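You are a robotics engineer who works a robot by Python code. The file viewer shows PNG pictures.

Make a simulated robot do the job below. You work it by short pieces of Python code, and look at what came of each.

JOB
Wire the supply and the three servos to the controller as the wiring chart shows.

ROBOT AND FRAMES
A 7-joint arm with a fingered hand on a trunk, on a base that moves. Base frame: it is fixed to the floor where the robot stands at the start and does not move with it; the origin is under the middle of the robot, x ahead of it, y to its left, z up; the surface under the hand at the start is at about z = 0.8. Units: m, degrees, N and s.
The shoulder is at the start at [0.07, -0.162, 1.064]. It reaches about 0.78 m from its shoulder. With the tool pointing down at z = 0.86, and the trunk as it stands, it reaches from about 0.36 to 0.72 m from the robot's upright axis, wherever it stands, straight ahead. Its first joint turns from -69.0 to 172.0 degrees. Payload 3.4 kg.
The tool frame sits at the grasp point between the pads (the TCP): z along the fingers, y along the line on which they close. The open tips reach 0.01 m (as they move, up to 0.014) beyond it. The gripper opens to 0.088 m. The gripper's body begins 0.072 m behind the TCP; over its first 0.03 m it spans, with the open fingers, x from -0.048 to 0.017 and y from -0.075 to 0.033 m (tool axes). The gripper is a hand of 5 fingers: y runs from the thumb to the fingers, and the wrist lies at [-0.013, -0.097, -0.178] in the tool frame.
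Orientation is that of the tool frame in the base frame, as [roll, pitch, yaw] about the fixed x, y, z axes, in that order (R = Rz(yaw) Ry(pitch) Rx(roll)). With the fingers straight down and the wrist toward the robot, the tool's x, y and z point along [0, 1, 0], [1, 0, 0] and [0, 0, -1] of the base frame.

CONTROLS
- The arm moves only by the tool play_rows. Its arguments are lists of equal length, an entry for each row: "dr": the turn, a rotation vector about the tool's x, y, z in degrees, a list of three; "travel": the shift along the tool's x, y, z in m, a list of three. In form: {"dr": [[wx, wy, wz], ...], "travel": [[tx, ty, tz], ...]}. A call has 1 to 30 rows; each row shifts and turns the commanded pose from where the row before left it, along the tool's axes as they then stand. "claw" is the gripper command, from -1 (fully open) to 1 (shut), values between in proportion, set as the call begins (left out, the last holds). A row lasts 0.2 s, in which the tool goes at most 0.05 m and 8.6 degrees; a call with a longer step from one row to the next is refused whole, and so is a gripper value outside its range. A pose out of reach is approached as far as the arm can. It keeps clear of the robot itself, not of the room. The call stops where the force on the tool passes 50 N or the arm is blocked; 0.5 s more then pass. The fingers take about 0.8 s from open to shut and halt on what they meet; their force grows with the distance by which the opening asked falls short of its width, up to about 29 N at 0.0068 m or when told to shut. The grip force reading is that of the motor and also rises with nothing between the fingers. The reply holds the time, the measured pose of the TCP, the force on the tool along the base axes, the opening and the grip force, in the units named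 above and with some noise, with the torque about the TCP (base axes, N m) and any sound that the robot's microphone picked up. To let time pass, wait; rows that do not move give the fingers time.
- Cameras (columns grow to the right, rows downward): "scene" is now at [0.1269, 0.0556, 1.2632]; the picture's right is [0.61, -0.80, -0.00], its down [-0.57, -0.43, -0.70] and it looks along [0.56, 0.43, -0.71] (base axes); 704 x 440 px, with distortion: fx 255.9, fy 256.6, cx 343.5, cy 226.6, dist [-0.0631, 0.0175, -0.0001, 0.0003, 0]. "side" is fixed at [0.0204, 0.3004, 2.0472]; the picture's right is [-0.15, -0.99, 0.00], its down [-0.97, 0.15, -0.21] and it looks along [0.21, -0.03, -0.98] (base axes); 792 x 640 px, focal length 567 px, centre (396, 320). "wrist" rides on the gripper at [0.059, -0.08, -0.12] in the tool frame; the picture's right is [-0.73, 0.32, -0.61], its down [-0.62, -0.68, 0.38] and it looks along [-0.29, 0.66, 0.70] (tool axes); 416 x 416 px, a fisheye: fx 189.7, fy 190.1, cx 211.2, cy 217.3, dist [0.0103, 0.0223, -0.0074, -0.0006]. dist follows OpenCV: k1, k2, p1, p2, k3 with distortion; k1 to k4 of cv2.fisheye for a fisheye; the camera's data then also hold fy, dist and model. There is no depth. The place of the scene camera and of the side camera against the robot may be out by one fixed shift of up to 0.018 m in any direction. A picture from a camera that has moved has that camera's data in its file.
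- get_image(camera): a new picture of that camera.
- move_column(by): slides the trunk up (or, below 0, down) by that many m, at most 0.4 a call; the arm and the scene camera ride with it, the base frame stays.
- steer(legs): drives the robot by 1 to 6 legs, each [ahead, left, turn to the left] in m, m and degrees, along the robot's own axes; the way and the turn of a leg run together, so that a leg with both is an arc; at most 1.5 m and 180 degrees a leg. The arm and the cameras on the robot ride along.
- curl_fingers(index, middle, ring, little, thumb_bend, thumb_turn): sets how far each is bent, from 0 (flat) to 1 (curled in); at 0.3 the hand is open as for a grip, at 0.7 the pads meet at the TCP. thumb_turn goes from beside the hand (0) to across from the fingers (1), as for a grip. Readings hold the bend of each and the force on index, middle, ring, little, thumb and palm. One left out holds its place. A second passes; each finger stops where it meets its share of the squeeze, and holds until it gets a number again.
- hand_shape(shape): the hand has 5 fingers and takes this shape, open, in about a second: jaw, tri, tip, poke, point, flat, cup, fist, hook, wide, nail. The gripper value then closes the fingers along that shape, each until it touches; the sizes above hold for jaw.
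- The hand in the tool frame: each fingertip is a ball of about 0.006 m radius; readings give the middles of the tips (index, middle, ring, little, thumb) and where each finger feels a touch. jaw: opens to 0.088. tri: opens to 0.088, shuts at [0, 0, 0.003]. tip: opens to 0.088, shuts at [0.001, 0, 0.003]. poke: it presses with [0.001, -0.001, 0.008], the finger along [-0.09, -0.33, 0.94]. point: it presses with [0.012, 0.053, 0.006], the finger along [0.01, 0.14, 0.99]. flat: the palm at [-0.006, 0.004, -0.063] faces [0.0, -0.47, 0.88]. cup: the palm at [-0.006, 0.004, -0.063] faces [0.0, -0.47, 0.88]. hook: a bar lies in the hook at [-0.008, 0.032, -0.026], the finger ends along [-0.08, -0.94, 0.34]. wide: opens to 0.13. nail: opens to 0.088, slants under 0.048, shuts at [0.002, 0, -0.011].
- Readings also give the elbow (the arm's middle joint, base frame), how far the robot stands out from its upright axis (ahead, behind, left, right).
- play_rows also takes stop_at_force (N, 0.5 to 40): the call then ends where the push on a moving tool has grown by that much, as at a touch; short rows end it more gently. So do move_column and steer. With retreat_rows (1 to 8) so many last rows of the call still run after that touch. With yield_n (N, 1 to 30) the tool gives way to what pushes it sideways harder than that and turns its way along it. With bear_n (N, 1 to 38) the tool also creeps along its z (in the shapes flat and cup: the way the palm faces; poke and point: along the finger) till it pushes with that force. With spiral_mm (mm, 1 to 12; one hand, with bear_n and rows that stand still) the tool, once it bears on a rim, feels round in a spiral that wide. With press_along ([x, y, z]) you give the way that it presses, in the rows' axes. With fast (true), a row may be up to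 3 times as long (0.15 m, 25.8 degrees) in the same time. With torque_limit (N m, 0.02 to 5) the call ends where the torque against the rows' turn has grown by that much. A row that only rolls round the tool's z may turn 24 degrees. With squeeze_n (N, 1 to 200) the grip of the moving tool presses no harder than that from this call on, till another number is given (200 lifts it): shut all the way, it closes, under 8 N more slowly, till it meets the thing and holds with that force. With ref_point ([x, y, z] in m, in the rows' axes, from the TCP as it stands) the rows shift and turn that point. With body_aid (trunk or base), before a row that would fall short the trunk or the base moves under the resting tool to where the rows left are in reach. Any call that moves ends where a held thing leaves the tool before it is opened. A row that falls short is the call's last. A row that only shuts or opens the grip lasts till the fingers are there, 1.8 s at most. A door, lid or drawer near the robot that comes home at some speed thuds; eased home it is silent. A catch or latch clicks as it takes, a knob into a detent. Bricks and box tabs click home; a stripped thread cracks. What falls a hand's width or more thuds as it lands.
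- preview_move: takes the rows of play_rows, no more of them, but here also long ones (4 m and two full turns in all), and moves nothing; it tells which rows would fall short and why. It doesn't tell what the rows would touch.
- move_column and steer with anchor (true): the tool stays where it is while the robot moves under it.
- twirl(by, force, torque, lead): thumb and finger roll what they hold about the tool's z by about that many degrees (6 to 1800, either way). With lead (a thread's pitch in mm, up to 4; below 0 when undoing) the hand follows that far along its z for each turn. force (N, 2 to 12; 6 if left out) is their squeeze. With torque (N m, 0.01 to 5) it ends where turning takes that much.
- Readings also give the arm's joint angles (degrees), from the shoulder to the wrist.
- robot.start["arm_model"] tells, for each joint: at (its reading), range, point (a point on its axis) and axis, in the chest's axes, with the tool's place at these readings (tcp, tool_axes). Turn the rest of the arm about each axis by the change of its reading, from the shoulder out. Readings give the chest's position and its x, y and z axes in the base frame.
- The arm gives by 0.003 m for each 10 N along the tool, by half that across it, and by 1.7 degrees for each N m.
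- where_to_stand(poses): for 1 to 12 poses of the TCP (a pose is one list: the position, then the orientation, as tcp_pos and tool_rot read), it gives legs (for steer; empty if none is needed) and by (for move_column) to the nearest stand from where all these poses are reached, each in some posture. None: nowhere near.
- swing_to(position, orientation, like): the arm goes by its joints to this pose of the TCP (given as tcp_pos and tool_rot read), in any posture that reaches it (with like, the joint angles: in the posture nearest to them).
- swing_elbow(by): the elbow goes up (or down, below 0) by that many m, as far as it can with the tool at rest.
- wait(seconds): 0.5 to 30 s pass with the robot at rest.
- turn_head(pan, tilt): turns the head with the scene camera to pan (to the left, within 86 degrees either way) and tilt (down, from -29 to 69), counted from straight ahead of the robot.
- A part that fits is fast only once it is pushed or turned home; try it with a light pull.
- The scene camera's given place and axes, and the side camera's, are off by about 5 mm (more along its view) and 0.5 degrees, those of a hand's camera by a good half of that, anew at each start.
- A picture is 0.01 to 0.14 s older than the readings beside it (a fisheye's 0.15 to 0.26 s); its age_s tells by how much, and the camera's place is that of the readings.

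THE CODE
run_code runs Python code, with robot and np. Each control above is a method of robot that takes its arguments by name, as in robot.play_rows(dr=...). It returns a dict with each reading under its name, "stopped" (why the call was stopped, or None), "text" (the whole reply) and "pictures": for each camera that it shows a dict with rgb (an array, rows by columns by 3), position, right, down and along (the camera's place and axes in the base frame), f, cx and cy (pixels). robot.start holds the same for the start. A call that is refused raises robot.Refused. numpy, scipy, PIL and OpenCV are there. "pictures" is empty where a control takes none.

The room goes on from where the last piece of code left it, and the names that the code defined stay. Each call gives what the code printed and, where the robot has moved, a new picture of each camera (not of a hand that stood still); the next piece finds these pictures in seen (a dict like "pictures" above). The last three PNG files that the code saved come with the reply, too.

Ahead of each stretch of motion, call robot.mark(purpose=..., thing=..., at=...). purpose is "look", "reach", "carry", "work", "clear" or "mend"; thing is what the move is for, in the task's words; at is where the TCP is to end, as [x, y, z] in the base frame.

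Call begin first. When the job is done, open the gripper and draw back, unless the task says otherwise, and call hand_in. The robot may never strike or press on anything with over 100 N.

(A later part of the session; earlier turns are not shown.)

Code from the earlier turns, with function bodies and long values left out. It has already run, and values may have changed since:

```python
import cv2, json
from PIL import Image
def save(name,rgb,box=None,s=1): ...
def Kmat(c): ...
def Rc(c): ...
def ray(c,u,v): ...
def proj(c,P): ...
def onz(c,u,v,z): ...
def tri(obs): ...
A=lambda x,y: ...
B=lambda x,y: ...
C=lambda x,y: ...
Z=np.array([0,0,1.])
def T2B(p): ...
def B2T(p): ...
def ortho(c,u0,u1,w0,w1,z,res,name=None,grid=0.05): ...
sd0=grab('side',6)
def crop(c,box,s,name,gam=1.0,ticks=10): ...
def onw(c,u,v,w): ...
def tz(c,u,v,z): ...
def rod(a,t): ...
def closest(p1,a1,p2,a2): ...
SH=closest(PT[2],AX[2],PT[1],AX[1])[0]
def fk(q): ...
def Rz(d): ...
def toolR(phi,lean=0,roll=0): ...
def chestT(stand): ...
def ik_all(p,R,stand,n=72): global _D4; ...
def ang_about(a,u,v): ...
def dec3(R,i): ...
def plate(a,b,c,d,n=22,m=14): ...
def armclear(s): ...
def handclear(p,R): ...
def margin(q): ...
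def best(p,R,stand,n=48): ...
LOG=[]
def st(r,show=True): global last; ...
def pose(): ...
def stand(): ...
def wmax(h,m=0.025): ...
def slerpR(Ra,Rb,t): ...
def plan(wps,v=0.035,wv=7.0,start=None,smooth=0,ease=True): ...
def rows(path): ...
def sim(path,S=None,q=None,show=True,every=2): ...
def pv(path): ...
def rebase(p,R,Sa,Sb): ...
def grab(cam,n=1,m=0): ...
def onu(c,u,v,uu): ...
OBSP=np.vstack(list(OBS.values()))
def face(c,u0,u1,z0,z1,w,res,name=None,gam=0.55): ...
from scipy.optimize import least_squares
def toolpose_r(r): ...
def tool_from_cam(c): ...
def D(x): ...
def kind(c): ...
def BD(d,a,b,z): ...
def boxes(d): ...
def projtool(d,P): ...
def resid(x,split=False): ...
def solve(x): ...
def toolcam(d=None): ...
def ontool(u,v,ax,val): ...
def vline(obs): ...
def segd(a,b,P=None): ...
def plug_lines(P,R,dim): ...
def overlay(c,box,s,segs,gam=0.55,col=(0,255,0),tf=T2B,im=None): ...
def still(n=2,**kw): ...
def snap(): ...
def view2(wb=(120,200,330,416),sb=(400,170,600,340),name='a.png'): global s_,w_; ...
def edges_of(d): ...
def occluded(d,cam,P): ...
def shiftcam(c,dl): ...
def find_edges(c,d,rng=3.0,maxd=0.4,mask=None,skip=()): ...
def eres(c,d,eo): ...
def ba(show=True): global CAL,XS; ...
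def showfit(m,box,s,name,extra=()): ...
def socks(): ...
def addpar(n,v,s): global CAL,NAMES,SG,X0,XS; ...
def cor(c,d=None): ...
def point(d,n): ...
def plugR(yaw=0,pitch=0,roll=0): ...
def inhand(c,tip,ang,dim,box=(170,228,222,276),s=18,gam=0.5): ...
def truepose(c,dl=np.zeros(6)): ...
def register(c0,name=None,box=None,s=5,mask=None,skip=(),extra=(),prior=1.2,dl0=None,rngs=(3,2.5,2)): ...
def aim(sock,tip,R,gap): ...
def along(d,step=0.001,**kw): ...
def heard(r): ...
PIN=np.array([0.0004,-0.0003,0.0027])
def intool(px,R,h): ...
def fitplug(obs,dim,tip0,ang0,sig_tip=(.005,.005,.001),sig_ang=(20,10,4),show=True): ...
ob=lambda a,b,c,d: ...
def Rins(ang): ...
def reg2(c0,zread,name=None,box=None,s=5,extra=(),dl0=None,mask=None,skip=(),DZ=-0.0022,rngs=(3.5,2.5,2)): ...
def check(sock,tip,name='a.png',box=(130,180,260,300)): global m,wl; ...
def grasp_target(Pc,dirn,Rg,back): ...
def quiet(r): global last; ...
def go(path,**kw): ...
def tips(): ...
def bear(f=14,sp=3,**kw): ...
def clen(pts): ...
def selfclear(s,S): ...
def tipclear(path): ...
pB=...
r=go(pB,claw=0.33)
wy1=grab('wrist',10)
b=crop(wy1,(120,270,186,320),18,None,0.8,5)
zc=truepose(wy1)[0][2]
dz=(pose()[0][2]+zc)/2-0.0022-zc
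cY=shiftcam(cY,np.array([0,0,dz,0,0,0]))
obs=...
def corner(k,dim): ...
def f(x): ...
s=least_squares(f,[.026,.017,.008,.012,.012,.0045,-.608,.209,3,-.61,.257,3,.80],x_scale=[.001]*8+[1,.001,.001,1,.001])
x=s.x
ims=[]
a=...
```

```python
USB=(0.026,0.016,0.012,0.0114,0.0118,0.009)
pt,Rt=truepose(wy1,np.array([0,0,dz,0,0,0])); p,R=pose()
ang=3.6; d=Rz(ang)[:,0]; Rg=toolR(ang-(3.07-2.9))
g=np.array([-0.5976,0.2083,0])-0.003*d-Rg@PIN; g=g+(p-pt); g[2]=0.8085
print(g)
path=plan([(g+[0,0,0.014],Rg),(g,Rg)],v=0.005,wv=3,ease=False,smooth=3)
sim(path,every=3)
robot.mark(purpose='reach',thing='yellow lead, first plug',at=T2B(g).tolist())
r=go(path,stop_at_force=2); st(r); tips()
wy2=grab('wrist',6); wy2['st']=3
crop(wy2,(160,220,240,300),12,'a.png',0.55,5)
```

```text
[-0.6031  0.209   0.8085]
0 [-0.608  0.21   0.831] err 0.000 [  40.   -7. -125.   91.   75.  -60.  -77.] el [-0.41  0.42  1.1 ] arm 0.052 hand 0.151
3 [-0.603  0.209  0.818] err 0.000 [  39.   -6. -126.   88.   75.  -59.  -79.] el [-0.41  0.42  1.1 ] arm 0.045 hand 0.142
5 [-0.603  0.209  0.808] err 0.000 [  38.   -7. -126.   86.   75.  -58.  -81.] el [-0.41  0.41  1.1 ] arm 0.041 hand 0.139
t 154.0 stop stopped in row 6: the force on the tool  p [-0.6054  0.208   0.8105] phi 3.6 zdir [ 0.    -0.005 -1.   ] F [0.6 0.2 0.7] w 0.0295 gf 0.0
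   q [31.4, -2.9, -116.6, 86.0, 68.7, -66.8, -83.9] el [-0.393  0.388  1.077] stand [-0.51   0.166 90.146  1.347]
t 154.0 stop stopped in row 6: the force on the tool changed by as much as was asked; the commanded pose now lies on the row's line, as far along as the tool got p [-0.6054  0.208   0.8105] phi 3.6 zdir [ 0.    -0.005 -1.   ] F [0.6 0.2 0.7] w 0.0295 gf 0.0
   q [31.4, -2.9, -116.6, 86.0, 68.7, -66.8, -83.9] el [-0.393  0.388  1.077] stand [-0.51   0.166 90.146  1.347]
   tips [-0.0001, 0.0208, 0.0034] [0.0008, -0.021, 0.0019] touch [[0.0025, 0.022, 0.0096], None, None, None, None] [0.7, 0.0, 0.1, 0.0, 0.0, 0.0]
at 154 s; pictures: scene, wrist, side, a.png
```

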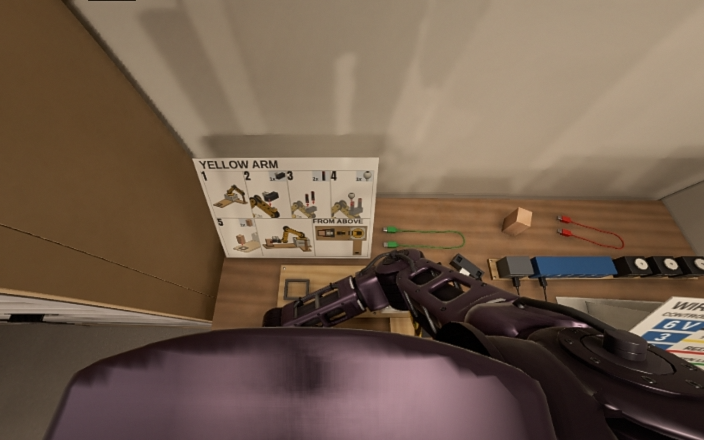

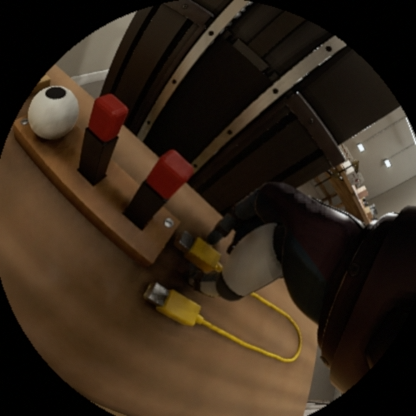

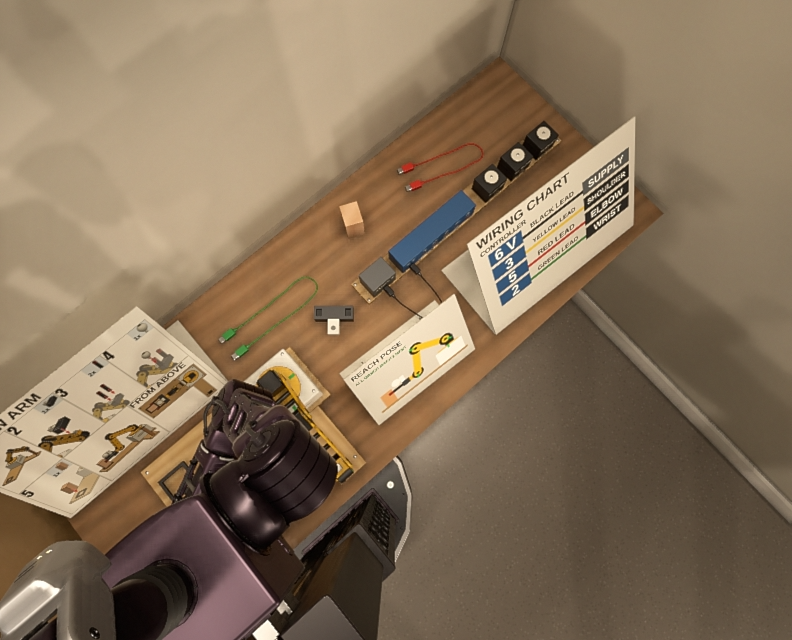

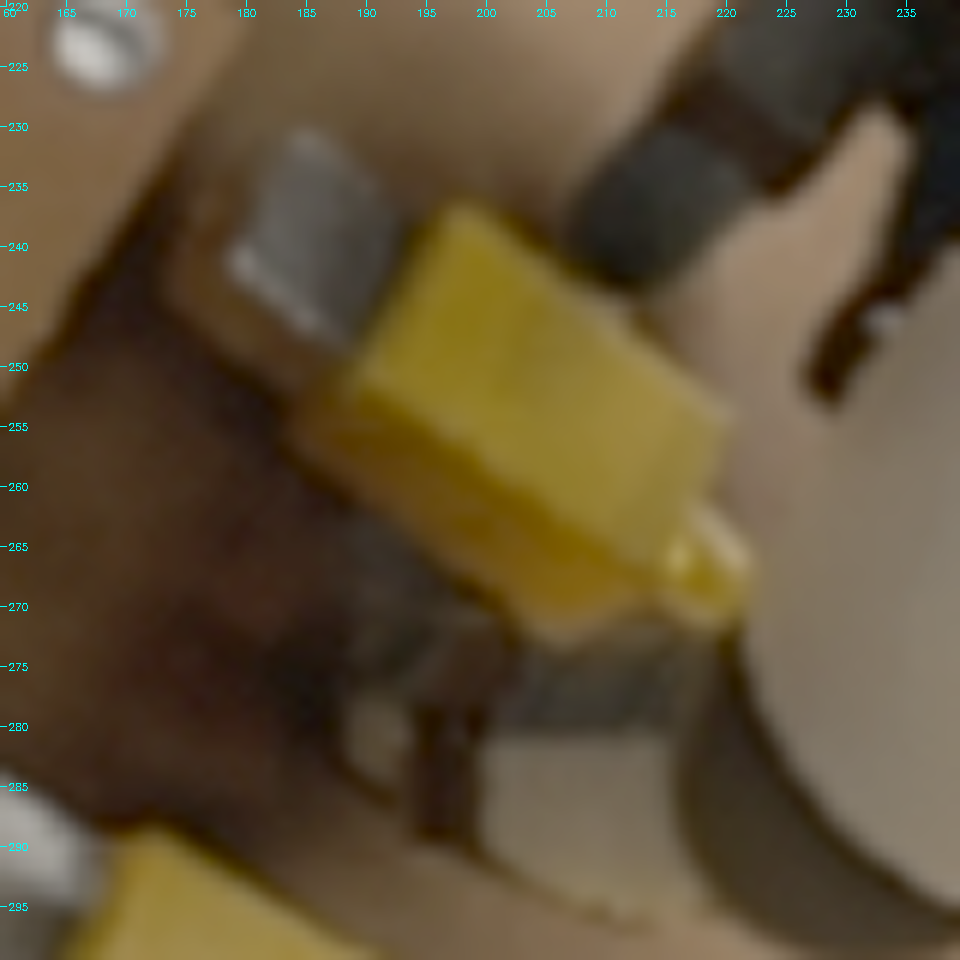

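```python
cp,cR=chestT(stand()); f_=fk(np.array(last['joint angles'],float)); s=dict(sh=cp+cR@SH,el=cp+cR@f_['el'],wr=cp+cR@f_['wr']); print(s,armclear(s))
M_=OBSP[(OBSP[:,0]<-0.3)&(OBSP[:,0]>-0.42)&(OBSP[:,2]>0.9)]
d=np.linalg.norm(M_-s['el'],axis=1); print(M_[np.argsort(d)[:5]],np.sort(d)[:5])
print(M_[:,0].min(),M_[:,0].max(),M_[:,2].max())
sdA=grab('side',4); scA=grab('scene',4)
a=crop(sdA,(170,340,370,520),5,None,0.6,20); b=crop(scA,(330,220,480,355),6.67,None,0.6,10); Image.fromarray(np.hstack([a[:895],b[:895]])).save('a.png')
for L in LOG[-4:]: print(L['clock'],L['joint angles'],B2T(L['elbow']).round(3))
```

```text
{'sh': array([-0.3509,  0.2356,  1.3471]), 'el': array([-0.3917,  0.3849,  1.0781]), 'wr': array([-0.6245,  0.3037,  0.9874])} 0.005580564352098118
[[-0.376   0.3526  1.0293]
 [-0.376   0.3411  1.0385]
 [-0.376   0.3642  1.0201]
 [-0.376   0.3295  1.0478]
 [-0.361   0.3526  1.0293]] [0.0606 0.0611 0.0636 0.0651 0.0661]
-0.37600000000000006 -0.31599999999999995 1.057
152.0 [40.4, -7.4, -124.4, 90.7, 75.0, -60.1, -76.0] [-0.412  0.42   1.105]
152.0 [40.4, -7.4, -124.4, 90.7, 75.0, -60.1, -76.0] [-0.412  0.42   1.105]
154.0 [31.4, -2.9, -116.6, 86.0, 68.7, -66.8, -83.9] [-0.393  0.388  1.077]
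154.0 [31.4, -2.9, -116.6, 86.0, 68.7, -66.8, -83.9] [-0.393  0.388  1.077]
at 154 s; pictures: a.png
```

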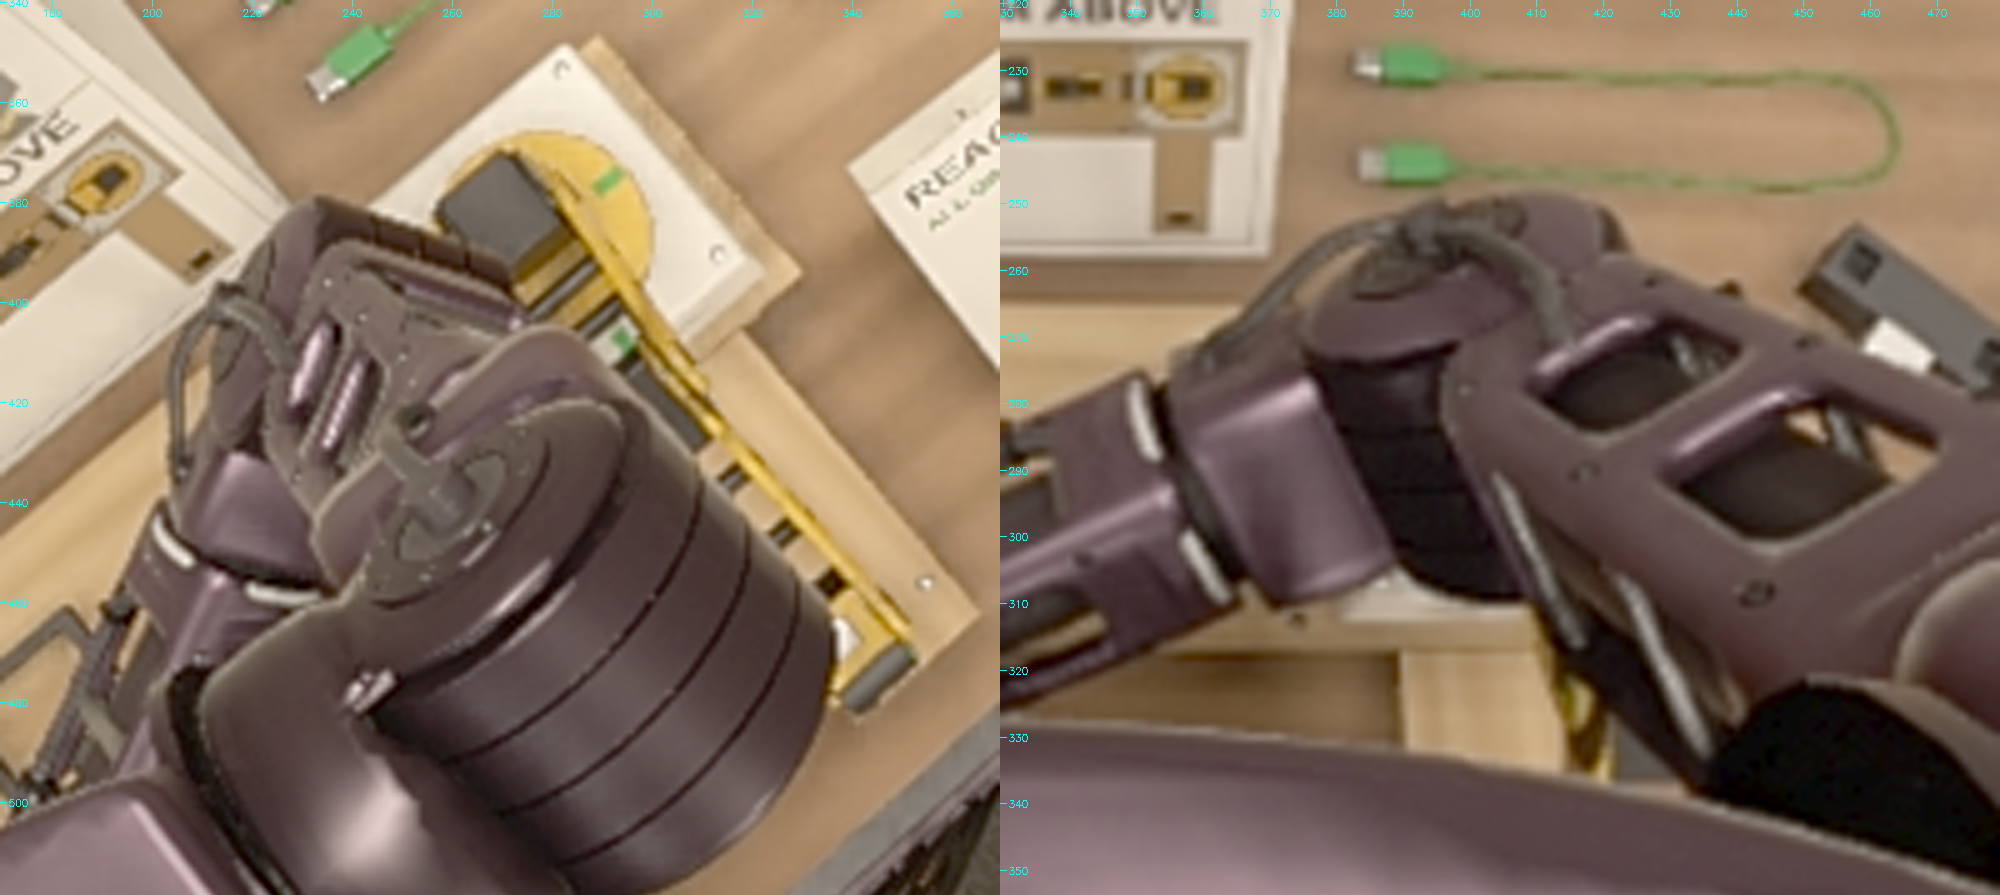

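```python
box=(240,335,375,495)
a=crop(sd0,box,5,None,0.7,20); b=crop(sdA,box,5,None,0.7,20)
g0=cv2.cvtColor(a,cv2.COLOR_RGB2GRAY); g1=cv2.cvtColor(b,cv2.COLOR_RGB2GRAY)
Image.fromarray(np.hstack([a,b,np.dstack([g0,g1,g1])])).save('a.png')
t=toolcam(); t['rgb']=wy2['rgb']
obs2=[(('t',1,1,1),(177.8,241.8)),(('t',1,-1,1),(184.5,229.0)),(('t',1,1,-1),(172.8,244.0)),(('b',1,-1,1),(197.5,235.0)),(('b',1,1,1),(188.2,251.8)),(('b',1,1,-1),(182.3,255.8)),(('b',-1,-1,1),(221.5,253.3)),(('b',-1,1,1),(213.5,268.5)),(('b',-1,1,-1),(205.0,274.3))]
tip,ang=fitplug([(corner(k,USB),px) for k,px in obs2],USB,(0.027,0,0.0033),(0,0,0),sig_ang=(20,2,2))
Image.fromarray(inhand(wy2,tip,ang,USB,box=(165,222,230,285),s=14)).save('b.png')
```

```text
tip [ 0.027  -0.0002  0.0036] ang [ 0.8 -0.7 -0.8] +- [0.3 0.5 0.8 0.7 0.9 1.2] res [-0.2 -0.9 -0.3  0.5 -0.4  0.2 -0.3  0.7  1.  -0.3 -0.7 -0.6 -0.8  0.8  1.   1.5  0.8 -1.8]
at 154 s; pictures: b.png
```

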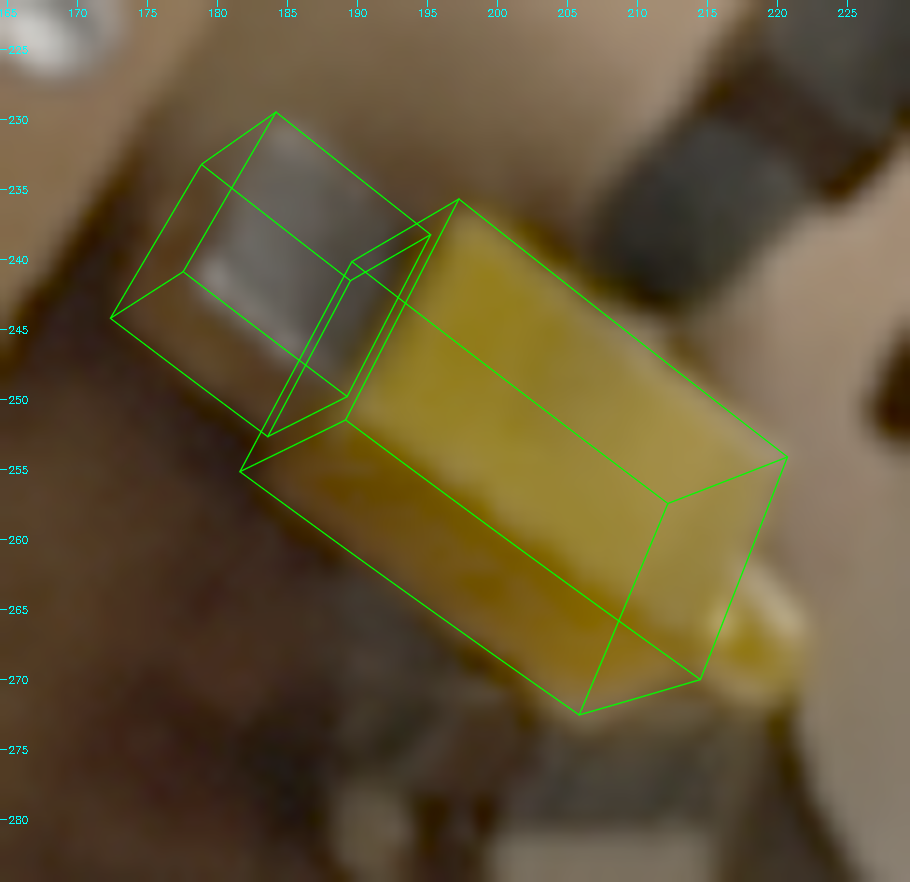

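```python
a=crop(sd0,box,4.5,None,0.7,20); b=crop(sdA,box,4.5,None,0.7,20)
g0=cv2.cvtColor(a,cv2.COLOR_RGB2GRAY); g1=cv2.cvtColor(b,cv2.COLOR_RGB2GRAY)
Image.fromarray(np.hstack([a,b,np.dstack([g0,g1,g1])])).save('a.png')
```

```text
at 154 s; pictures: a.png
```

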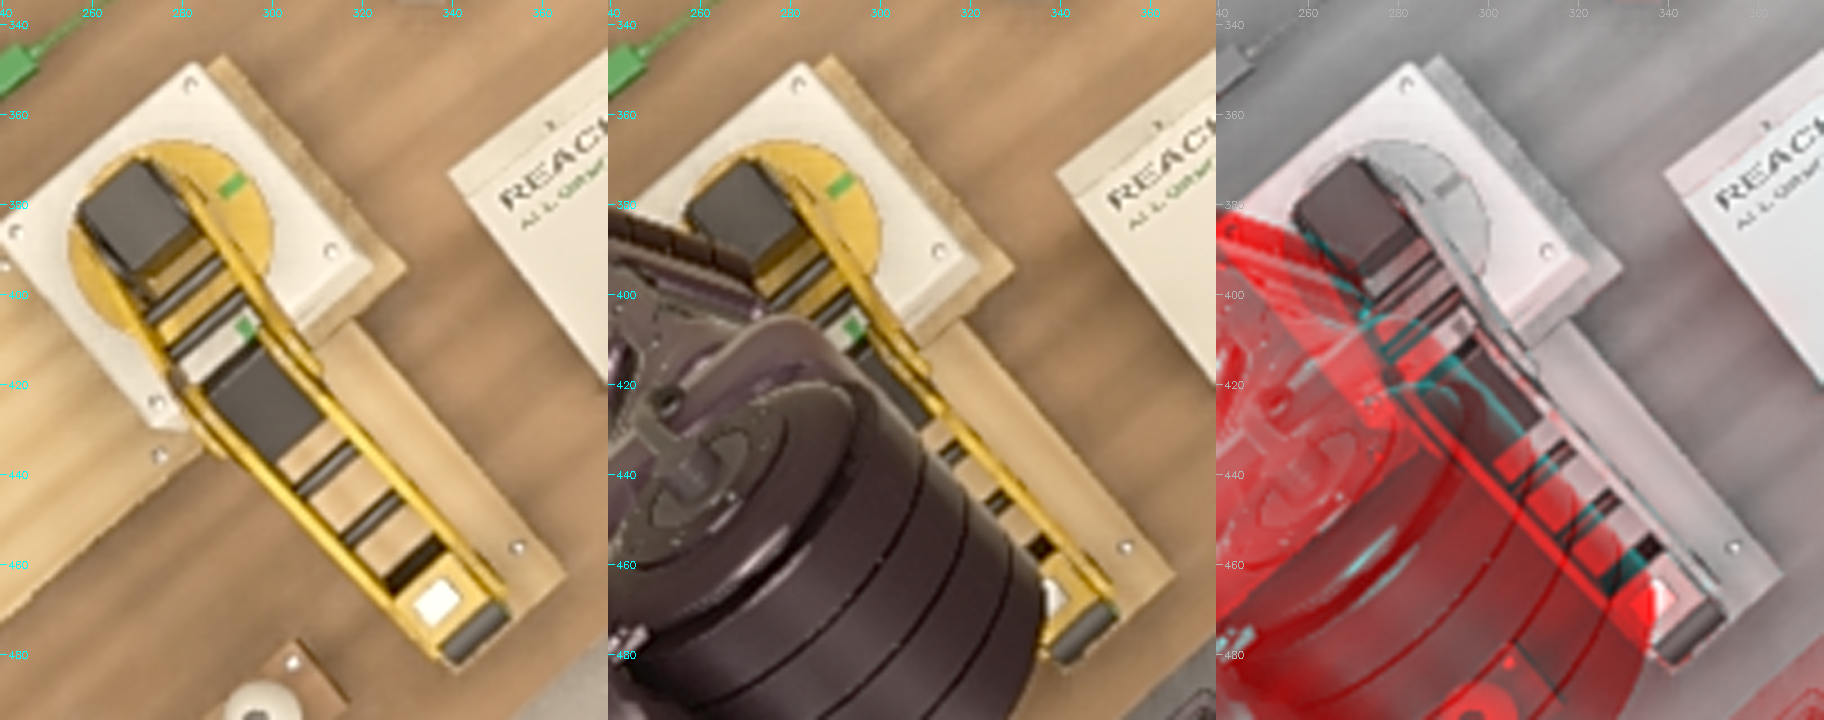

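```python
p0,R0_g=pose()
r=robot.swing_elbow(by=0.035); st(r); tips()
p,R=pose(); print((p-p0)*1000)
if np.linalg.norm((p-p0)[:2])<0.003 and abs(p[2]-p0[2])<0.0015:
    r=still(1,claw=1,squeeze_n=12); tips(); zg=pose()[0][2]
    wy3=grab('wrist',6); wy3['st']=3
    Image.fromarray(inhand(wy3,tip,ang,USB,box=(165,222,230,285),s=14)).save('b.png')
```

```text
t 154.9 stop None p [-0.6042  0.2087  0.8096] phi 3.3 zdir [ 0.002 -0.002 -1.   ] F [ 1.  -0.1  0.6] w 0.0299 gf 0.0
   q [41.5, -9.3, -130.3, 86.2, 79.3, -53.6, -79.4] el [-0.423  0.424  1.109] stand [-0.51   0.166 90.146  1.347]
   tips [-0.0001, 0.0208, 0.0034] [0.0008, -0.021, 0.0019] touch None [0.4, 0.1, 0.0, 0.0, 0.0, 0.0]
[ 1.2863  0.7248 -0.9   ]
t 156.7 stop None p [-0.604   0.2083  0.8098] phi 3.4 zdir [ 0.    -0.007 -1.   ] F [-0.4  0.1  0.2] w 0.0092 gf 12.3
   q [41.4, -9.3, -130.1, 86.2, 79.3, -53.7, -79.5] el [-0.423  0.424  1.109] stand [-0.51   0.166 90.146  1.347]
   tips [0.0009, 0.0092, 0.0042] [0.0, -0.0138, 0.0026] touch [[0.0007, 0.0058, 0.0044], None, None, None, [-0.0003, -0.0103, 0.0034]] [12.2, 0.0, 0.1, 0.0, 11.4, 0.1]
at 157 s; pictures: scene, wrist, side, b.png
```

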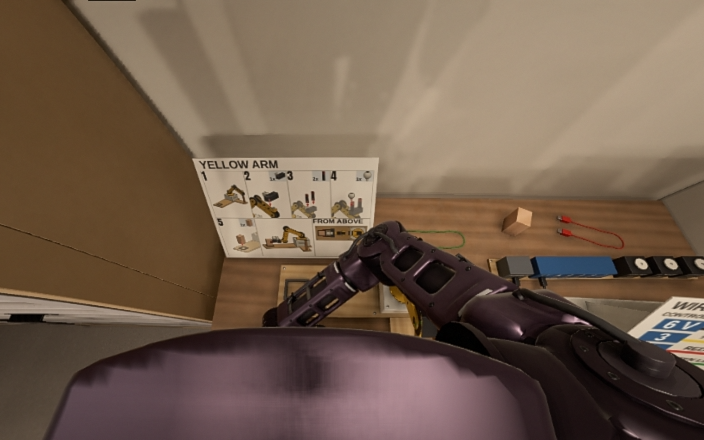

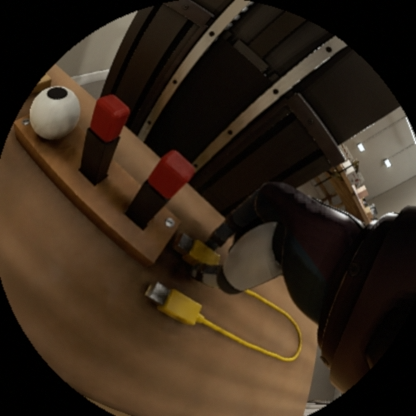

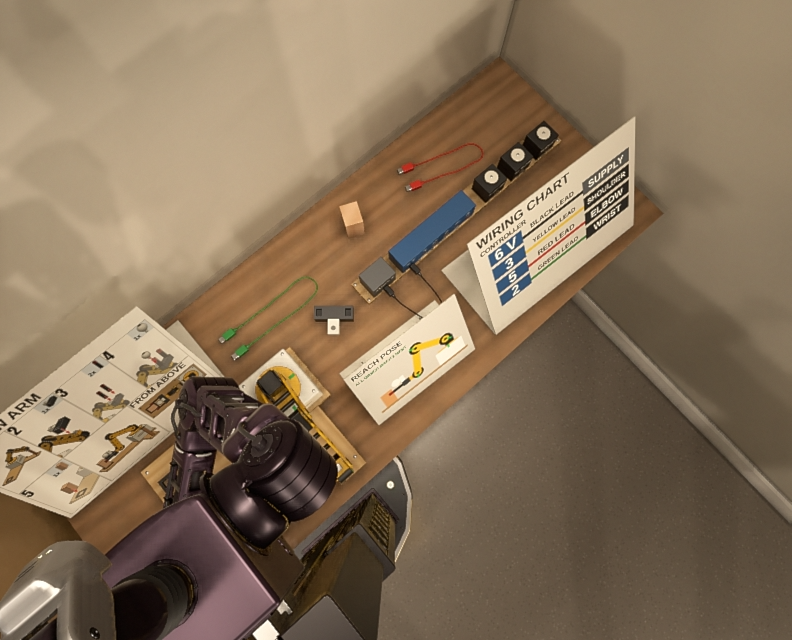

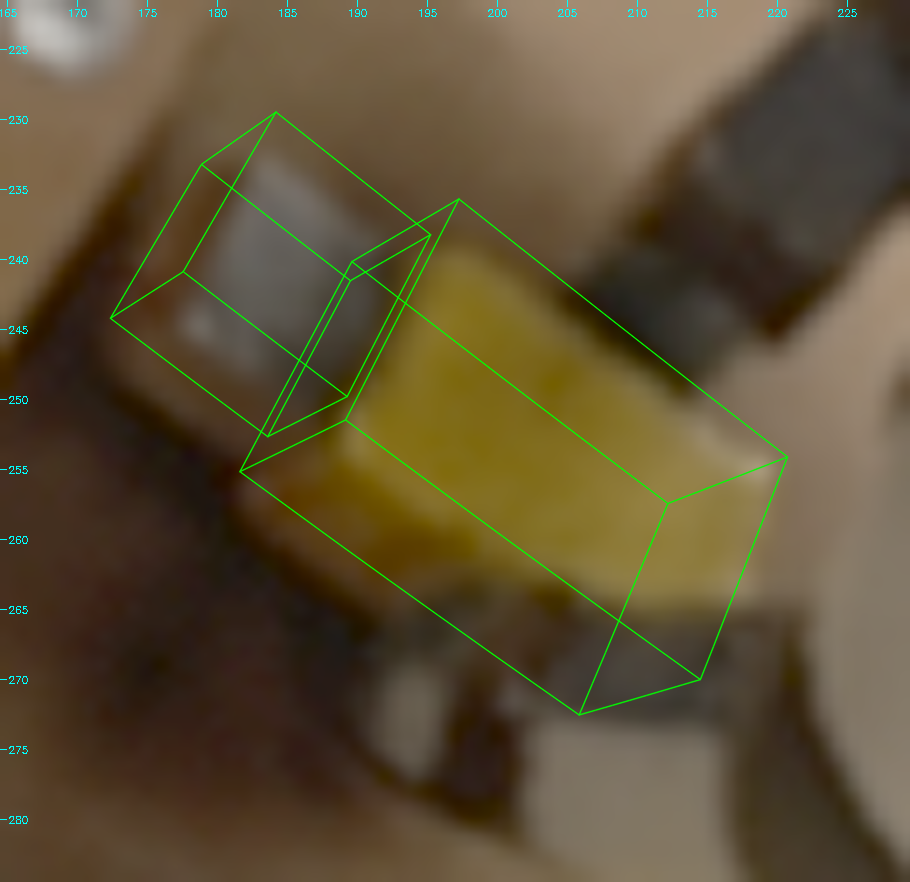

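```python
def U2(R):
    "way the hanging plug's top faces (no twist in the lead)"
    t=-R[:,0]; u=-R[:,2]; ax=np.cross(t,-Z); s=np.linalg.norm(ax)
    if s>1e-6: u=rod(ax/s,np.arctan2(s,t@-Z))@u
    return np.degrees(np.arctan2(u[1],u[0]))%360
import time; t0=time.time()
res=[]
for S in [(-0.35,0.18,90,1.45),(-0.25,0.18,90,1.45)]:
  for phi in range(210,400,15):
    for lean in (0,-30,30):
      for roll in (-40,-20,0,20):
        R=toolR(phi,lean,roll); u2=U2(R)
        if not 115<u2<185: continue
        p=np.array([0.10,0.585,1.20])+0.03*np.array([R[0,0],R[1,0],0])
        sols=ik_all(p,R,S,24)
        if not sols: continue
        s=max(sols,key=lambda s:margin(s['q']))
        if margin(s['q'])>5: res.append((S[0],phi,lean,roll,round(u2),round(margin(s['q'])),s['q'].round().tolist(),s['el'].round(2).tolist(),s['wr'].round(2).tolist()))
for x in res: print(x)
print(time.time()-t0, toolR(180,0,20)[:,2], toolR(180,20,0)[:,0])
```

```text
(-0.35, 270, 30, 20, 124, 40, [22.0, 103.0, -49.0, 100.0, -52.0, 41.0, 56.0], [0.12, 0.25, 1.5], [0.14, 0.48, 1.38])
(-0.35, 285, 0, 20, 125, 23, [-40.0, 124.0, -8.0, 84.0, -29.0, 57.0, 51.0], [0.07, 0.38, 1.56], [0.13, 0.58, 1.4])
(-0.35, 285, 30, 20, 139, 36, [-10.0, 109.0, -29.0, 92.0, -27.0, 45.0, 23.0], [0.11, 0.29, 1.53], [0.17, 0.5, 1.38])
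(-0.35, 300, 0, 20, 140, 20, [-43.0, 124.0, -5.0, 82.0, -32.0, 61.0, 38.0], [0.07, 0.39, 1.56], [0.13, 0.59, 1.4])
(-0.35, 300, 30, 20, 154, 26, [-30.0, 116.0, -21.0, 82.0, -9.0, 55.0, -3.0], [0.09, 0.34, 1.55], [0.19, 0.52, 1.38])
(-0.35, 315, 0, 20, 155, 16, [-45.0, 125.0, -3.0, 80.0, -36.0, 65.0, 26.0], [0.06, 0.39, 1.55], [0.13, 0.59, 1.4])
(-0.35, 315, -30, 20, 147, 12, [106.0, 11.0, 135.0, 72.0, 23.0, 69.0, 12.0], [-0.11, 0.54, 1.51], [0.07, 0.66, 1.37])
(-0.35, 315, 30, 20, 169, 15, [-45.0, 124.0, -19.0, 73.0, 2.0, 66.0, -23.0], [0.07, 0.39, 1.55], [0.2, 0.54, 1.38])
(-0.35, 330, 0, 20, 170, 14, [-47.0, 125.0, -1.0, 78.0, -40.0, 67.0, 14.0], [0.06, 0.4, 1.55], [0.13, 0.6, 1.4])
(-0.35, 330, -30, 20, 162, 17, [101.0, 1.0, 123.0, 79.0, 36.0, 64.0, -11.0], [-0.16, 0.56, 1.49], [0.05, 0.65, 1.37])
(-0.35, 330, 30, 20, 184, 5, [-54.0, 124.0, -11.0, 63.0, -4.0, 76.0, -32.0], [0.07, 0.4, 1.53], [0.21, 0.57, 1.38])
(-0.35, 345, -30, 20, 177, 21, [102.0, -2.0, 123.0, 86.0, 37.0, 53.0, -25.0], [-0.18, 0.56, 1.5], [0.04, 0.64, 1.37])
(-0.35, 360, -30, 0, 180, 17, [97.0, -0.0, 126.0, 72.0, 17.0, 64.0, -27.0], [-0.17, 0.56, 1.47], [0.03, 0.68, 1.35])
(-0.35, 375, -30, -20, 183, 11, [92.0, -2.0, 130.0, 64.0, -3.0, 70.0, -29.0], [-0.18, 0.56, 1.44], [-0.01, 0.71, 1.31])
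(-0.25, 270, 30, 20, 124, 23, [-12.0, 116.0, -26.0, 121.0, -54.0, 16.0, 74.0], [0.19, 0.3, 1.57], [0.14, 0.48, 1.38])
(-0.25, 285, 0, 20, 125, 26, [-38.0, 121.0, 4.0, 104.0, -48.0, 51.0, 79.0], [0.17, 0.37, 1.56], [0.13, 0.58, 1.4])
(-0.25, 285, -30, 20, 117, 6, [-60.0, 137.0, 14.0, 81.0, -33.0, 74.0, 87.0], [0.11, 0.46, 1.54], [0.12, 0.67, 1.37])
(-0.25, 285, 30, 20, 139, 30, [-14.0, 115.0, -24.0, 114.0, -35.0, 28.0, 41.0], [0.19, 0.3, 1.56], [0.17, 0.5, 1.38])
(-0.25, 300, 0, 0, 120, 10, [-53.0, 137.0, -7.0, 81.0, -3.0, 71.0, 27.0], [0.12, 0.44, 1.56], [0.19, 0.62, 1.38])
(-0.25, 300, 0, 20, 140, 25, [-40.0, 122.0, 7.0, 101.0, -49.0, 56.0, 65.0], [0.17, 0.38, 1.56], [0.13, 0.59, 1.4])
(-0.25, 300, -30, 20, 132, 9, [109.0, -2.0, 137.0, 84.0, 34.0, 72.0, 25.0], [-0.08, 0.55, 1.53], [0.09, 0.67, 1.37])
(-0.25, 300, 30, 0, 120, 19, [-40.0, 119.0, -11.0, 89.0, 1.0, 62.0, 4.0], [0.18, 0.37, 1.55], [0.24, 0.54, 1.36])
(-0.25, 300, 30, 20, 154, 33, [-19.0, 114.0, -18.0, 106.0, -30.0, 40.0, 23.0], [0.2, 0.31, 1.55], [0.19, 0.52, 1.38])
(-0.25, 315, 0, 20, 155, 20, [-43.0, 122.0, 9.0, 99.0, -51.0, 61.0, 52.0], [0.17, 0.38, 1.56], [0.13, 0.59, 1.4])
(-0.25, 315, -30, 20, 147, 10, [109.0, -5.0, 137.0, 88.0, 30.0, 65.0, 14.0], [-0.1, 0.55, 1.53], [0.07, 0.66, 1.37])
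(-0.25, 315, 30, 0, 135, 6, [-51.0, 121.0, -0.0, 79.0, -6.0, 75.0, -2.0], [0.17, 0.39, 1.53], [0.24, 0.58, 1.36])
(-0.25, 315, 30, 20, 169, 29, [-29.0, 114.0, -9.0, 98.0, -29.0, 52.0, 9.0], [0.19, 0.33, 1.54], [0.2, 0.54, 1.38])
(-0.25, 330, 0, 20, 170, 17, [-45.0, 123.0, 12.0, 98.0, -53.0, 64.0, 39.0], [0.16, 0.39, 1.55], [0.13, 0.6, 1.4])
(-0.25, 330, -30, 20, 162, 9, [111.0, -9.0, 138.0, 93.0, 27.0, 57.0, 3.0], [-0.12, 0.55, 1.54], [0.05, 0.65, 1.37])
(-0.25, 330, 30, 20, 184, 23, [-40.0, 124.0, -8.0, 90.0, -15.0, 58.0, -15.0], [0.17, 0.38, 1.56], [0.21, 0.57, 1.38])
(-0.25, 345, -30, 0, 165, 7, [105.0, -5.0, 140.0, 77.0, 12.0, 74.0, -5.0], [-0.1, 0.55, 1.51], [0.05, 0.7, 1.35])
(-0.25, 345, -30, 20, 177, 9, [112.0, -12.0, 138.0, 99.0, 25.0, 47.0, -8.0], [-0.14, 0.54, 1.54], [0.04, 0.64, 1.37])
(-0.25, 360, -30, 0, 180, 7, [100.0, -16.0, 127.0, 85.0, 23.0, 65.0, -24.0], [-0.16, 0.55, 1.48], [0.03, 0.68, 1.35])
(-0.25, 375, -30, -20, 183, 6, [94.0, -17.0, 131.0, 75.0, 4.0, 73.0, -26.0], [-0.16, 0.55, 1.45], [-0.01, 0.71, 1.31])
1.5624122619628906 [-0.     -0.342  -0.9397] [-0.9397  0.     -0.342 ]
at 157 s; pictures: none, as the robot has not moved
```

```python
S0=stand(); S1=(S0[0],S0[1],S0[2],S0[3]+0.10)
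p,R=rebase(*pose(),S0,S1)
pC=plan([((-0.61,0.33,1.02),toolR(335)),((-0.60,0.40,1.16),toolR(290,0,10)),((-0.56,0.46,1.33),toolR(255,0,40))],v=0.035,wv=7,smooth=10,start=(p,R))
print(len(pC)); q=sim(pC,S1,every=3)
S2=(-0.35,0.18,90,S1[3]); p,R=rebase(*pC[-1],S1,S2); print(p,U2(R))
pD=plan([((-0.28,0.56,1.33),toolR(255,0,45)),((0.02,0.56,1.32),toolR(255,0,50)),((0.095,0.56,1.23),toolR(255,0,50))],v=0.035,wv=7,smooth=10,start=(p,R))
print(len(pD)); q=sim(pD,S2,q,every=3); print(U2(pD[-1][1]))
pE=plan([((0.10,0.555,1.19),toolR(255,0,50)),((0.15,0.50,1.11),toolR(240,0,40)),((0.22,0.48,1.09),toolR(170,0,15)),((0.27,0.47,1.09),toolR(125,0,0))],v=0.035,wv=7,smooth=10,start=pD[-1])
print(len(pE)); q=sim(pE,S2,q,every=3)
S3=(-0.35,0.18,90,1.28); p,R=rebase(*pE[-1],S2,S3)
pF=plan([((0.31,0.425,0.89),toolR(95)),((0.315,0.415,0.833),toolR(90.5))],v=0.03,wv=7,smooth=6,start=(p,R))
print(len(pF)); q=sim(pF,S3,q,every=2)
```

```text
20
0 [-0.605  0.221  0.921] err 0.000 [  44.   -7. -128.   89.   79.  -53.  -77.] el [-0.41  0.43  1.22] arm 0.129 hand 0.145
3 [-0.608  0.297  0.99 ] err 0.000 [  55.    3. -118.  103.   81.  -52.  -63.] el [-0.36  0.48  1.26] arm 0.174 hand 0.142
6 [-0.607  0.349  1.058] err 0.000 [  63.   10. -111.  115.   76.  -52.  -38.] el [-0.32  0.51  1.3 ] arm 0.175 hand 0.174
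9 [-0.603  0.38   1.121] err 0.000 [  69.   14. -103.  126.   68.  -59.   -9.] el [-0.3   0.52  1.33] arm 0.163 hand 0.223
12 [-0.593  0.411  1.19 ] err 0.000 [ 78.  13. -94. 131.  73. -71.  15.] el [-0.31  0.54  1.38] arm 0.146 hand 0.253
15 [-0.575  0.438  1.266] err 0.000 [ 95.  10. -89. 125.  93. -80.  28.] el [-0.33  0.54  1.47] arm 0.138 hand 0.234
18 [-0.56  0.46  1.33] err 0.000 [115.   8. -96. 115. 113. -80.  29.] el [-0.34  0.52  1.57] arm 0.163 hand 0.209
[-0.3992  0.4746  1.33  ] 114.85429515387294
18
0 [-0.385  0.485  1.33 ] err 0.000 [115.  10. -98. 115. 113. -80.  26.] el [-0.17  0.53  1.58] arm 0.151 hand 0.184
3 [-0.3    0.545  1.33 ] err 0.000 [ 120.   22. -110.  112.  115.  -80.    7.] el [-0.1   0.51  1.59] arm 0.119 hand 0.120
6 [-0.198  0.56   1.327] err 0.000 [ 126.   36. -121.  116.  113.  -81.   -6.] el [-0.03  0.47  1.59] arm 0.102 hand 0.103
9 [-0.093  0.56   1.324] err 0.000 [ 136.   48. -137.  117.  109.  -81.  -21.] el [0.03 0.42 1.59] arm 0.100 hand 0.102
12 [0.01  0.56  1.316] err 0.018 [ 143.   60. -147.  111.  101.  -81.  -37.] el [0.07 0.37 1.57] arm 0.097 hand 0.100
15 [0.084 0.56  1.243] err 0.000 [ 132.   70. -147.  103.   90.  -80.  -48.] el [0.09 0.35 1.51] arm 0.099 hand 0.100
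16 [0.095 0.56  1.23 ] err 0.000 [ 130.   71. -147.  102.   88.  -78.  -49.] el [0.1  0.35 1.5 ] arm 0.099 hand 0.100
125.00000000000006
24
0 [0.097 0.558 1.213] err 0.000 [ 127.   71. -147.  101.   87.  -76.  -49.] el [0.1  0.35 1.5 ] arm 0.101 hand 0.102
3 [0.137 0.515 1.131] err 0.000 [ 118.   81. -147.   94.   87.  -63.  -51.] el [0.11 0.32 1.46] arm 0.143 hand 0.145
6 [0.165 0.496 1.106] err 0.000 [ 115.   87. -146.   87.   93.  -56.  -47.] el [0.12 0.29 1.44] arm 0.176 hand 0.150
9 [0.184 0.49  1.1  ] err 0.000 [ 116.   92. -145.   83.   96.  -51.  -37.] el [0.12 0.27 1.43] arm 0.203 hand 0.143
12 [0.204 0.485 1.095] err 0.000 [ 117.   96. -145.   80.   98.  -45.  -26.] el [0.12 0.24 1.42] arm 0.206 hand 0.132
15 [0.223 0.479 1.09 ] err 0.000 [ 116.  101. -143.   79.   94.  -39.  -10.] el [0.12 0.22 1.41] arm 0.187 hand 0.119
18 [0.245 0.475 1.09 ] err 0.000 [ 113.  105. -140.   83.   73.  -34.   24.] el [0.11 0.2  1.4 ] arm 0.175 hand 0.108
21 [0.266 0.471 1.09 ] err 0.000 [ 118.  108. -143.   86.   48.  -38.   58.] el [0.11 0.19 1.39] arm 0.164 hand 0.098
22 [0.27 0.47 1.09] err 0.000 [ 120.  109. -144.   87.   45.  -40.   63.] el [0.11 0.19 1.39] arm 0.163 hand 0.097
9
0 [0.274 0.465 0.92 ] err 0.000 [ 121.  109. -145.   86.   44.  -41.   66.] el [0.11 0.19 1.22] arm 0.006 hand 0.013
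2 [0.29  0.447 0.907] err 0.000 [ 109.  102. -146.   83.   41.  -39.   89.] el [0.12 0.21 1.24] arm -0.001 hand 0.006
4 [0.306 0.429 0.893] err 0.000 [  99.   95. -147.   78.   44.  -39.  105.] el [0.12 0.24 1.26] arm -0.006 hand 0.005
6 [0.314 0.417 0.846] err 0.000 [  77.   81. -147.   68.   48.  -27.  128.] el [0.11 0.31 1.24] arm -0.020 hand 0.018
7 [0.315 0.415 0.833] err 0.000 [  72.   78. -147.   65.   49.  -25.  132.] el [0.11 0.32 1.23] arm -0.022 hand 0.023
at 157 s; pictures: none, as the robot has not moved
```

```python
def postures(p,R,S,n=72,mm=0):
    out=[s for s in ik_all(np.array(p,float),R,S,n) if margin(s['q'])>mm]
    for s in out: print('  ',s['q'].round(),'el',s['el'].round(2),'m %.0f arm %.3f self %.3f'%(margin(s['q']),armclear(s),selfclear(s,S)))
pv1=np.array([0.3154,0.433,0.834])
print(handclear(pv1,toolR(90.5)),handclear(pv1-[0,0.016,0],toolR(90.5)))
for S in [(-0.35,0.18,90,1.28),(-0.25,0.18,90,1.28),(-0.25,0.18,90,1.33)]:
    print(S); postures(pv1-[0,0.016,0],toolR(90.5),S,48)
```

```text
1.1 ] m 30 arm 0.022 self 0.114
   [ 59.  12. 122.  92. 150.  40. 134.] el [-0.    0.5   1.12] m 14 arm 0.022 self 0.121
   [ 59.  12. 122.  92. -30. -40. -46.] el [-0.    0.5   1.12] m 25 arm 0.022 self 0.121
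   [ 64.  15. 127.  92. 152.  37. 126.] el [0.01 0.5  1.14] m 12 arm 0.022 self 0.129
   [ 64.  15. 127.  92. -28. -37. -54.] el [0.01 0.5  1.14] m 20 arm 0.022 self 0.129
   [ 68.  18. 131.  92. 154.  34. 117.] el [0.02 0.51 1.15] m 10 arm 0.022 self 0.137
   [ 68.  18. 131.  92. -26. -34. -63.] el [0.02 0.51 1.15] m 16 arm 0.022 self 0.137
   [ 72.  21. 135.  92. 158.  32. 107.] el [0.04 0.51 1.17] m 6 arm 0.022 self 0.144
   [ 72.  21. 135.  92. -22. -32. -73.] el [0.04 0.51 1.17] m 12 arm 0.022 self 0.144
   [ 75.  25. 140.  92. 162.  30.  97.] el [0.06 0.51 1.19] m 2 arm 0.022 self 0.151
   [ 75.  25. 140.  92. -18. -30. -83.] el [0.06 0.51 1.19] m 7 arm 0.022 self 0.151
   [ 79.  29. 144.  92. -13. -29. -95.] el [0.07 0.5  1.21] m 3 arm 0.020 self 0.157
   [  75.   85. -139.   92. -149.   49.  -35.] el [0.22 0.29 1.25] m 8 arm -0.025 self 0.203
   [  75.   85. -139.   92.   31.  -49.  145.] el [0.22 0.29 1.25] m 8 arm -0.025 self 0.203
   [  10.   86.  -69.   92. -150.   51.  -41.] el [0.22 0.27 1.24] m 14 arm -0.031 self 0.203
   [ 10.  86. -69.  92.  30. -51. 139.] el [0.22 0.27 1.24] m 30 arm -0.031 self 0.203
   [ -28.   83.  -25.   92. -151.   54.  -48.] el [0.21 0.25 1.22] m 13 arm -0.037 self 0.198
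   [-28.  83. -25.  92.  29. -54. 132.] el [0.21 0.25 1.22] m 27 arm -0.037 self 0.198
   [ -37.   78.  -11.   92. -152.   57.  -54.] el [0.21 0.23 1.21] m 12 arm -0.043 self 0.191
   [-37.  78. -11.  92.  28. -57. 126.] el [0.21 0.23 1.21] m 24 arm -0.043 self 0.191
   [ -40.   73.   -3.   92. -154.   60.  -60.] el [0.2  0.21 1.19] m 10 arm -0.043 self 0.183
   [-40.  73.  -3.  92.  26. -60. 120.] el [0.2  0.21 1.19] m 21 arm -0.043 self 0.183
   [ -40.   68.    3.   92. -155.   62.  -66.] el [0.2  0.2  1.17] m 9 arm -0.037 self 0.175
   [-40.  68.   3.  92.  25. -62. 114.] el [0.2  0.2  1.17] m 19 arm -0.037 self 0.175
   [ -39.   63.    7.   92. -158.   65.  -72.] el [0.19 0.19 1.16] m 6 arm -0.040 self 0.166
   [-39.  63.   7.  92.  22. -65. 108.] el [0.19 0.19 1.16] m 16 arm -0.040 self 0.166
   [ -37.   58.   12.   92. -160.   67.  -78.] el [0.17 0.18 1.14] m 4 arm -0.042 self 0.157
   [-37.  58.  12.  92.  20. -67. 102.] el [0.17 0.18 1.14] m 14 arm -0.042 self 0.157
   [ -35.   53.   16.   92. -162.   69.  -84.] el [0.16 0.17 1.12] m 2 arm -0.043 self 0.149
   [-35.  53.  16.  92.  18. -69.  96.] el [0.16 0.17 1.12] m 12 arm -0.043 self 0.149
(-0.25, 0.18, 90, 1.33)
   [-26.  46.  12.  82.  11. -63.  92.] el [0.13 0.18 1.13] m 18 arm -0.044 self 0.137
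   [-24.  41.  17.  82.   8. -64.  86.] el [0.12 0.18 1.11] m 17 arm -0.043 self 0.129
   [-22.  37.  22.  82.   5. -64.  80.] el [0.1  0.18 1.1 ] m 17 arm -0.038 self 0.121
   [-20.  33.  26.  82.   2. -65.  74.] el [0.09 0.19 1.08] m 16 arm -0.036 self 0.115
   [-17.  29.  31.  82.  -1. -65.  68.] el [0.07 0.19 1.07] m 16 arm -0.039 self 0.109
   [-15.  25.  36.  82.  -3. -64.  62.] el [0.06 0.2  1.06] m 17 arm -0.042 self 0.105
   [-12.  22.  41.  82.  -6. -64.  57.] el [0.04 0.21 1.05] m 17 arm -0.044 self 0.103
   [ -8.  18.  45.  82.  -9. -63.  51.] el [0.03 0.23 1.04] m 18 arm -0.046 self 0.103
   [ -5.  15.  50.  82. -12. -62.  45.] el [0.01 0.24 1.04] m 19 arm -0.046 self 0.105
   [ -1.  12.  56.  82. -14. -61.  39.] el [-0.    0.26  1.03] m 20 arm -0.044 self 0.107
   [   3.   10.   61.   82.  163.   60. -147.] el [-0.01  0.28  1.03] m 1 arm -0.044 self 0.103
   [  3.  10.  61.  82. -17. -60.  33.] el [-0.01  0.28  1.03] m 21 arm -0.044 self 0.103
   [   7.    8.   66.   82.  161.   58. -153.] el [-0.02  0.3   1.03] m 3 arm -0.033 self 0.099
   [  7.   8.  66.  82. -19. -58.  27.] el [-0.02  0.3   1.03] m 23 arm -0.033 self 0.099
   [  11.    6.   72.   82.  159.   56. -158.] el [-0.03  0.32  1.03] m 5 arm -0.023 self 0.095
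   [ 11.   6.  72.  82. -21. -56.  22.] el [-0.03  0.32  1.03] m 25 arm -0.023 self 0.095
   [  15.    5.   77.   82.  157.   54. -164.] el [-0.03  0.34  1.04] m 7 arm -0.016 self 0.092
   [ 15.   5.  77.  82. -23. -54.  16.] el [-0.03  0.34  1.04] m 27 arm -0.016 self 0.092
   [  20.    4.   83.   82.  155.   52. -170.] el [-0.04  0.36  1.04] m 2 arm -0.010 self 0.090
   [ 20.   4.  83.  82. -25. -52.  10.] el [-0.04  0.36  1.04] m 27 arm -0.010 self 0.090
   [ 24.   4.  88.  82. -27. -50.   4.] el [-0.04  0.38  1.05] m 27 arm -0.002 self 0.090
   [ 29.   4.  94.  82. -28. -47.  -3.] el [-0.04  0.4   1.06] m 27 arm 0.003 self 0.091
   [ 33.   5. 100.  82. 151.  45. 171.] el [-0.04  0.41  1.07] m 1 arm 0.007 self 0.093
   [ 33.   5. 100.  82. -29. -45.  -9.] el [-0.04  0.41  1.07] m 28 arm 0.007 self 0.093
   [ 38.   6. 105.  82. 151.  42. 164.] el [-0.03  0.43  1.09] m 8 arm 0.012 self 0.097
   [ 38.   6. 105.  82. -29. -42. -16.] el [-0.03  0.43  1.09] m 29 arm 0.012 self 0.097
   [ 42.   7. 111.  82. 151.  40. 157.] el [-0.03  0.45  1.1 ] m 13 arm 0.017 self 0.101
   [ 42.   7. 111.  82. -29. -40. -23.] el [-0.03  0.45  1.1 ] m 30 arm 0.017 self 0.101
   [ 46.   9. 116.  82. 151.  37. 150.] el [-0.02  0.46  1.11] m 13 arm 0.019 self 0.106
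   [ 46.   9. 116.  82. -29. -37. -30.] el [-0.02  0.46  1.11] m 31 arm 0.019 self 0.106
   [ 50.  11. 122.  82. 152.  35. 142.] el [-0.01  0.47  1.13] m 12 arm 0.020 self 0.112
   [ 50.  11. 122.  82. -28. -35. -38.] el [-0.01  0.47  1.13] m 25 arm 0.020 self 0.112
   [ 54.  14. 127.  82. 154.  32. 133.] el [0.   0.48 1.14] m 10 arm 0.021 self 0.119
   [ 54.  14. 127.  82. -26. -32. -47.] el [0.   0.48 1.14] m 20 arm 0.021 self 0.119
   [ 58.  16. 132.  82. 156.  30. 124.] el [0.02 0.49 1.16] m 8 arm 0.020 self 0.126
   [ 58.  16. 132.  82. -24. -30. -56.] el [0.02 0.49 1.16] m 15 arm 0.020 self 0.126
   [ 61.  20. 137.  82. 160.  28. 114.] el [0.03 0.49 1.18] m 4 arm 0.020 self 0.133
   [ 61.  20. 137.  82. -20. -28. -66.] el [0.03 0.49 1.18] m 10 arm 0.020 self 0.133
   [ 64.  23. 142.  82. -16. -27. -77.] el [0.05 0.49 1.19] m 5 arm 0.019 self 0.140
   [ 67.  27. 146.  82. -11. -25. -88.] el [0.06 0.49 1.21] m 1 arm 0.019 self 0.147
   [  64.   73. -141.   82. -151.   41.  -21.] el [0.2  0.33 1.26] m 6 arm -0.013 self 0.195
   [  64.   73. -141.   82.   29.  -41.  159.] el [0.2  0.33 1.26] m 6 arm -0.013 self 0.195
   [  51.   76. -122.   82. -151.   44.  -28.] el [0.2  0.31 1.26] m 13 arm -0.018 self 0.196
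   [  51.   76. -122.   82.   29.  -44.  152.] el [0.2  0.31 1.26] m 20 arm -0.018 self 0.196
   [  32.   78.  -98.   82. -152.   46.  -35.] el [0.21 0.3  1.25] m 12 arm -0.023 self 0.197
   [ 32.  78. -98.  82.  28. -46. 145.] el [0.21 0.3  1.25] m 27 arm -0.023 self 0.197
   [  11.   77.  -71.   82. -153.   49.  -41.] el [0.21 0.28 1.24] m 11 arm -0.029 self 0.197
   [ 11.  77. -71.  82.  27. -49. 139.] el [0.21 0.28 1.24] m 32 arm -0.029 self 0.197
   [  -6.   75.  -49.   82. -154.   51.  -47.] el [0.2  0.26 1.23] m 10 arm -0.035 self 0.195
   [ -6.  75. -49.  82.  26. -51. 133.] el [0.2  0.26 1.23] m 30 arm -0.035 self 0.195
   [ -16.   72.  -33.   82. -156.   53.  -53.] el [0.2  0.24 1.22] m 8 arm -0.040 self 0.188
   [-16.  72. -33.  82.  24. -53. 127.] el [0.2  0.24 1.22] m 28 arm -0.040 self 0.188
   [ -22.   68.  -21.   82. -158.   55.  -59.] el [0.19 0.23 1.2 ] m 6 arm -0.045 self 0.180
   [-22.  68. -21.  82.  22. -55. 121.] el [0.19 0.23 1.2 ] m 26 arm -0.045 self 0.180
   [ -25.   63.  -12.   82. -160.   57.  -65.] el [0.18 0.21 1.19] m 4 arm -0.041 self 0.172
   [-25.  63. -12.  82.  20. -57. 115.] el [0.18 0.21 1.19] m 24 arm -0.041 self 0.172
   [ -27.   59.   -5.   82. -162.   59.  -71.] el [0.17 0.2  1.17] m 2 arm -0.037 self 0.163
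   [-27.  59.  -5.  82.  18. -59. 109.] el [0.17 0.2  1.17] m 22 arm -0.037 self 0.163
   [-27.  54.   1.  82.  16. -60. 103.] el [0.16 0.19 1.16] m 21 arm -0.038 self 0.154
   [-27.  50.   7.  82.  13. -62.  97.] el [0.15 0.19 1.14] m 19 arm -0.042 self 0.146
at 157 s; pictures: none, as the robot has not moved
```

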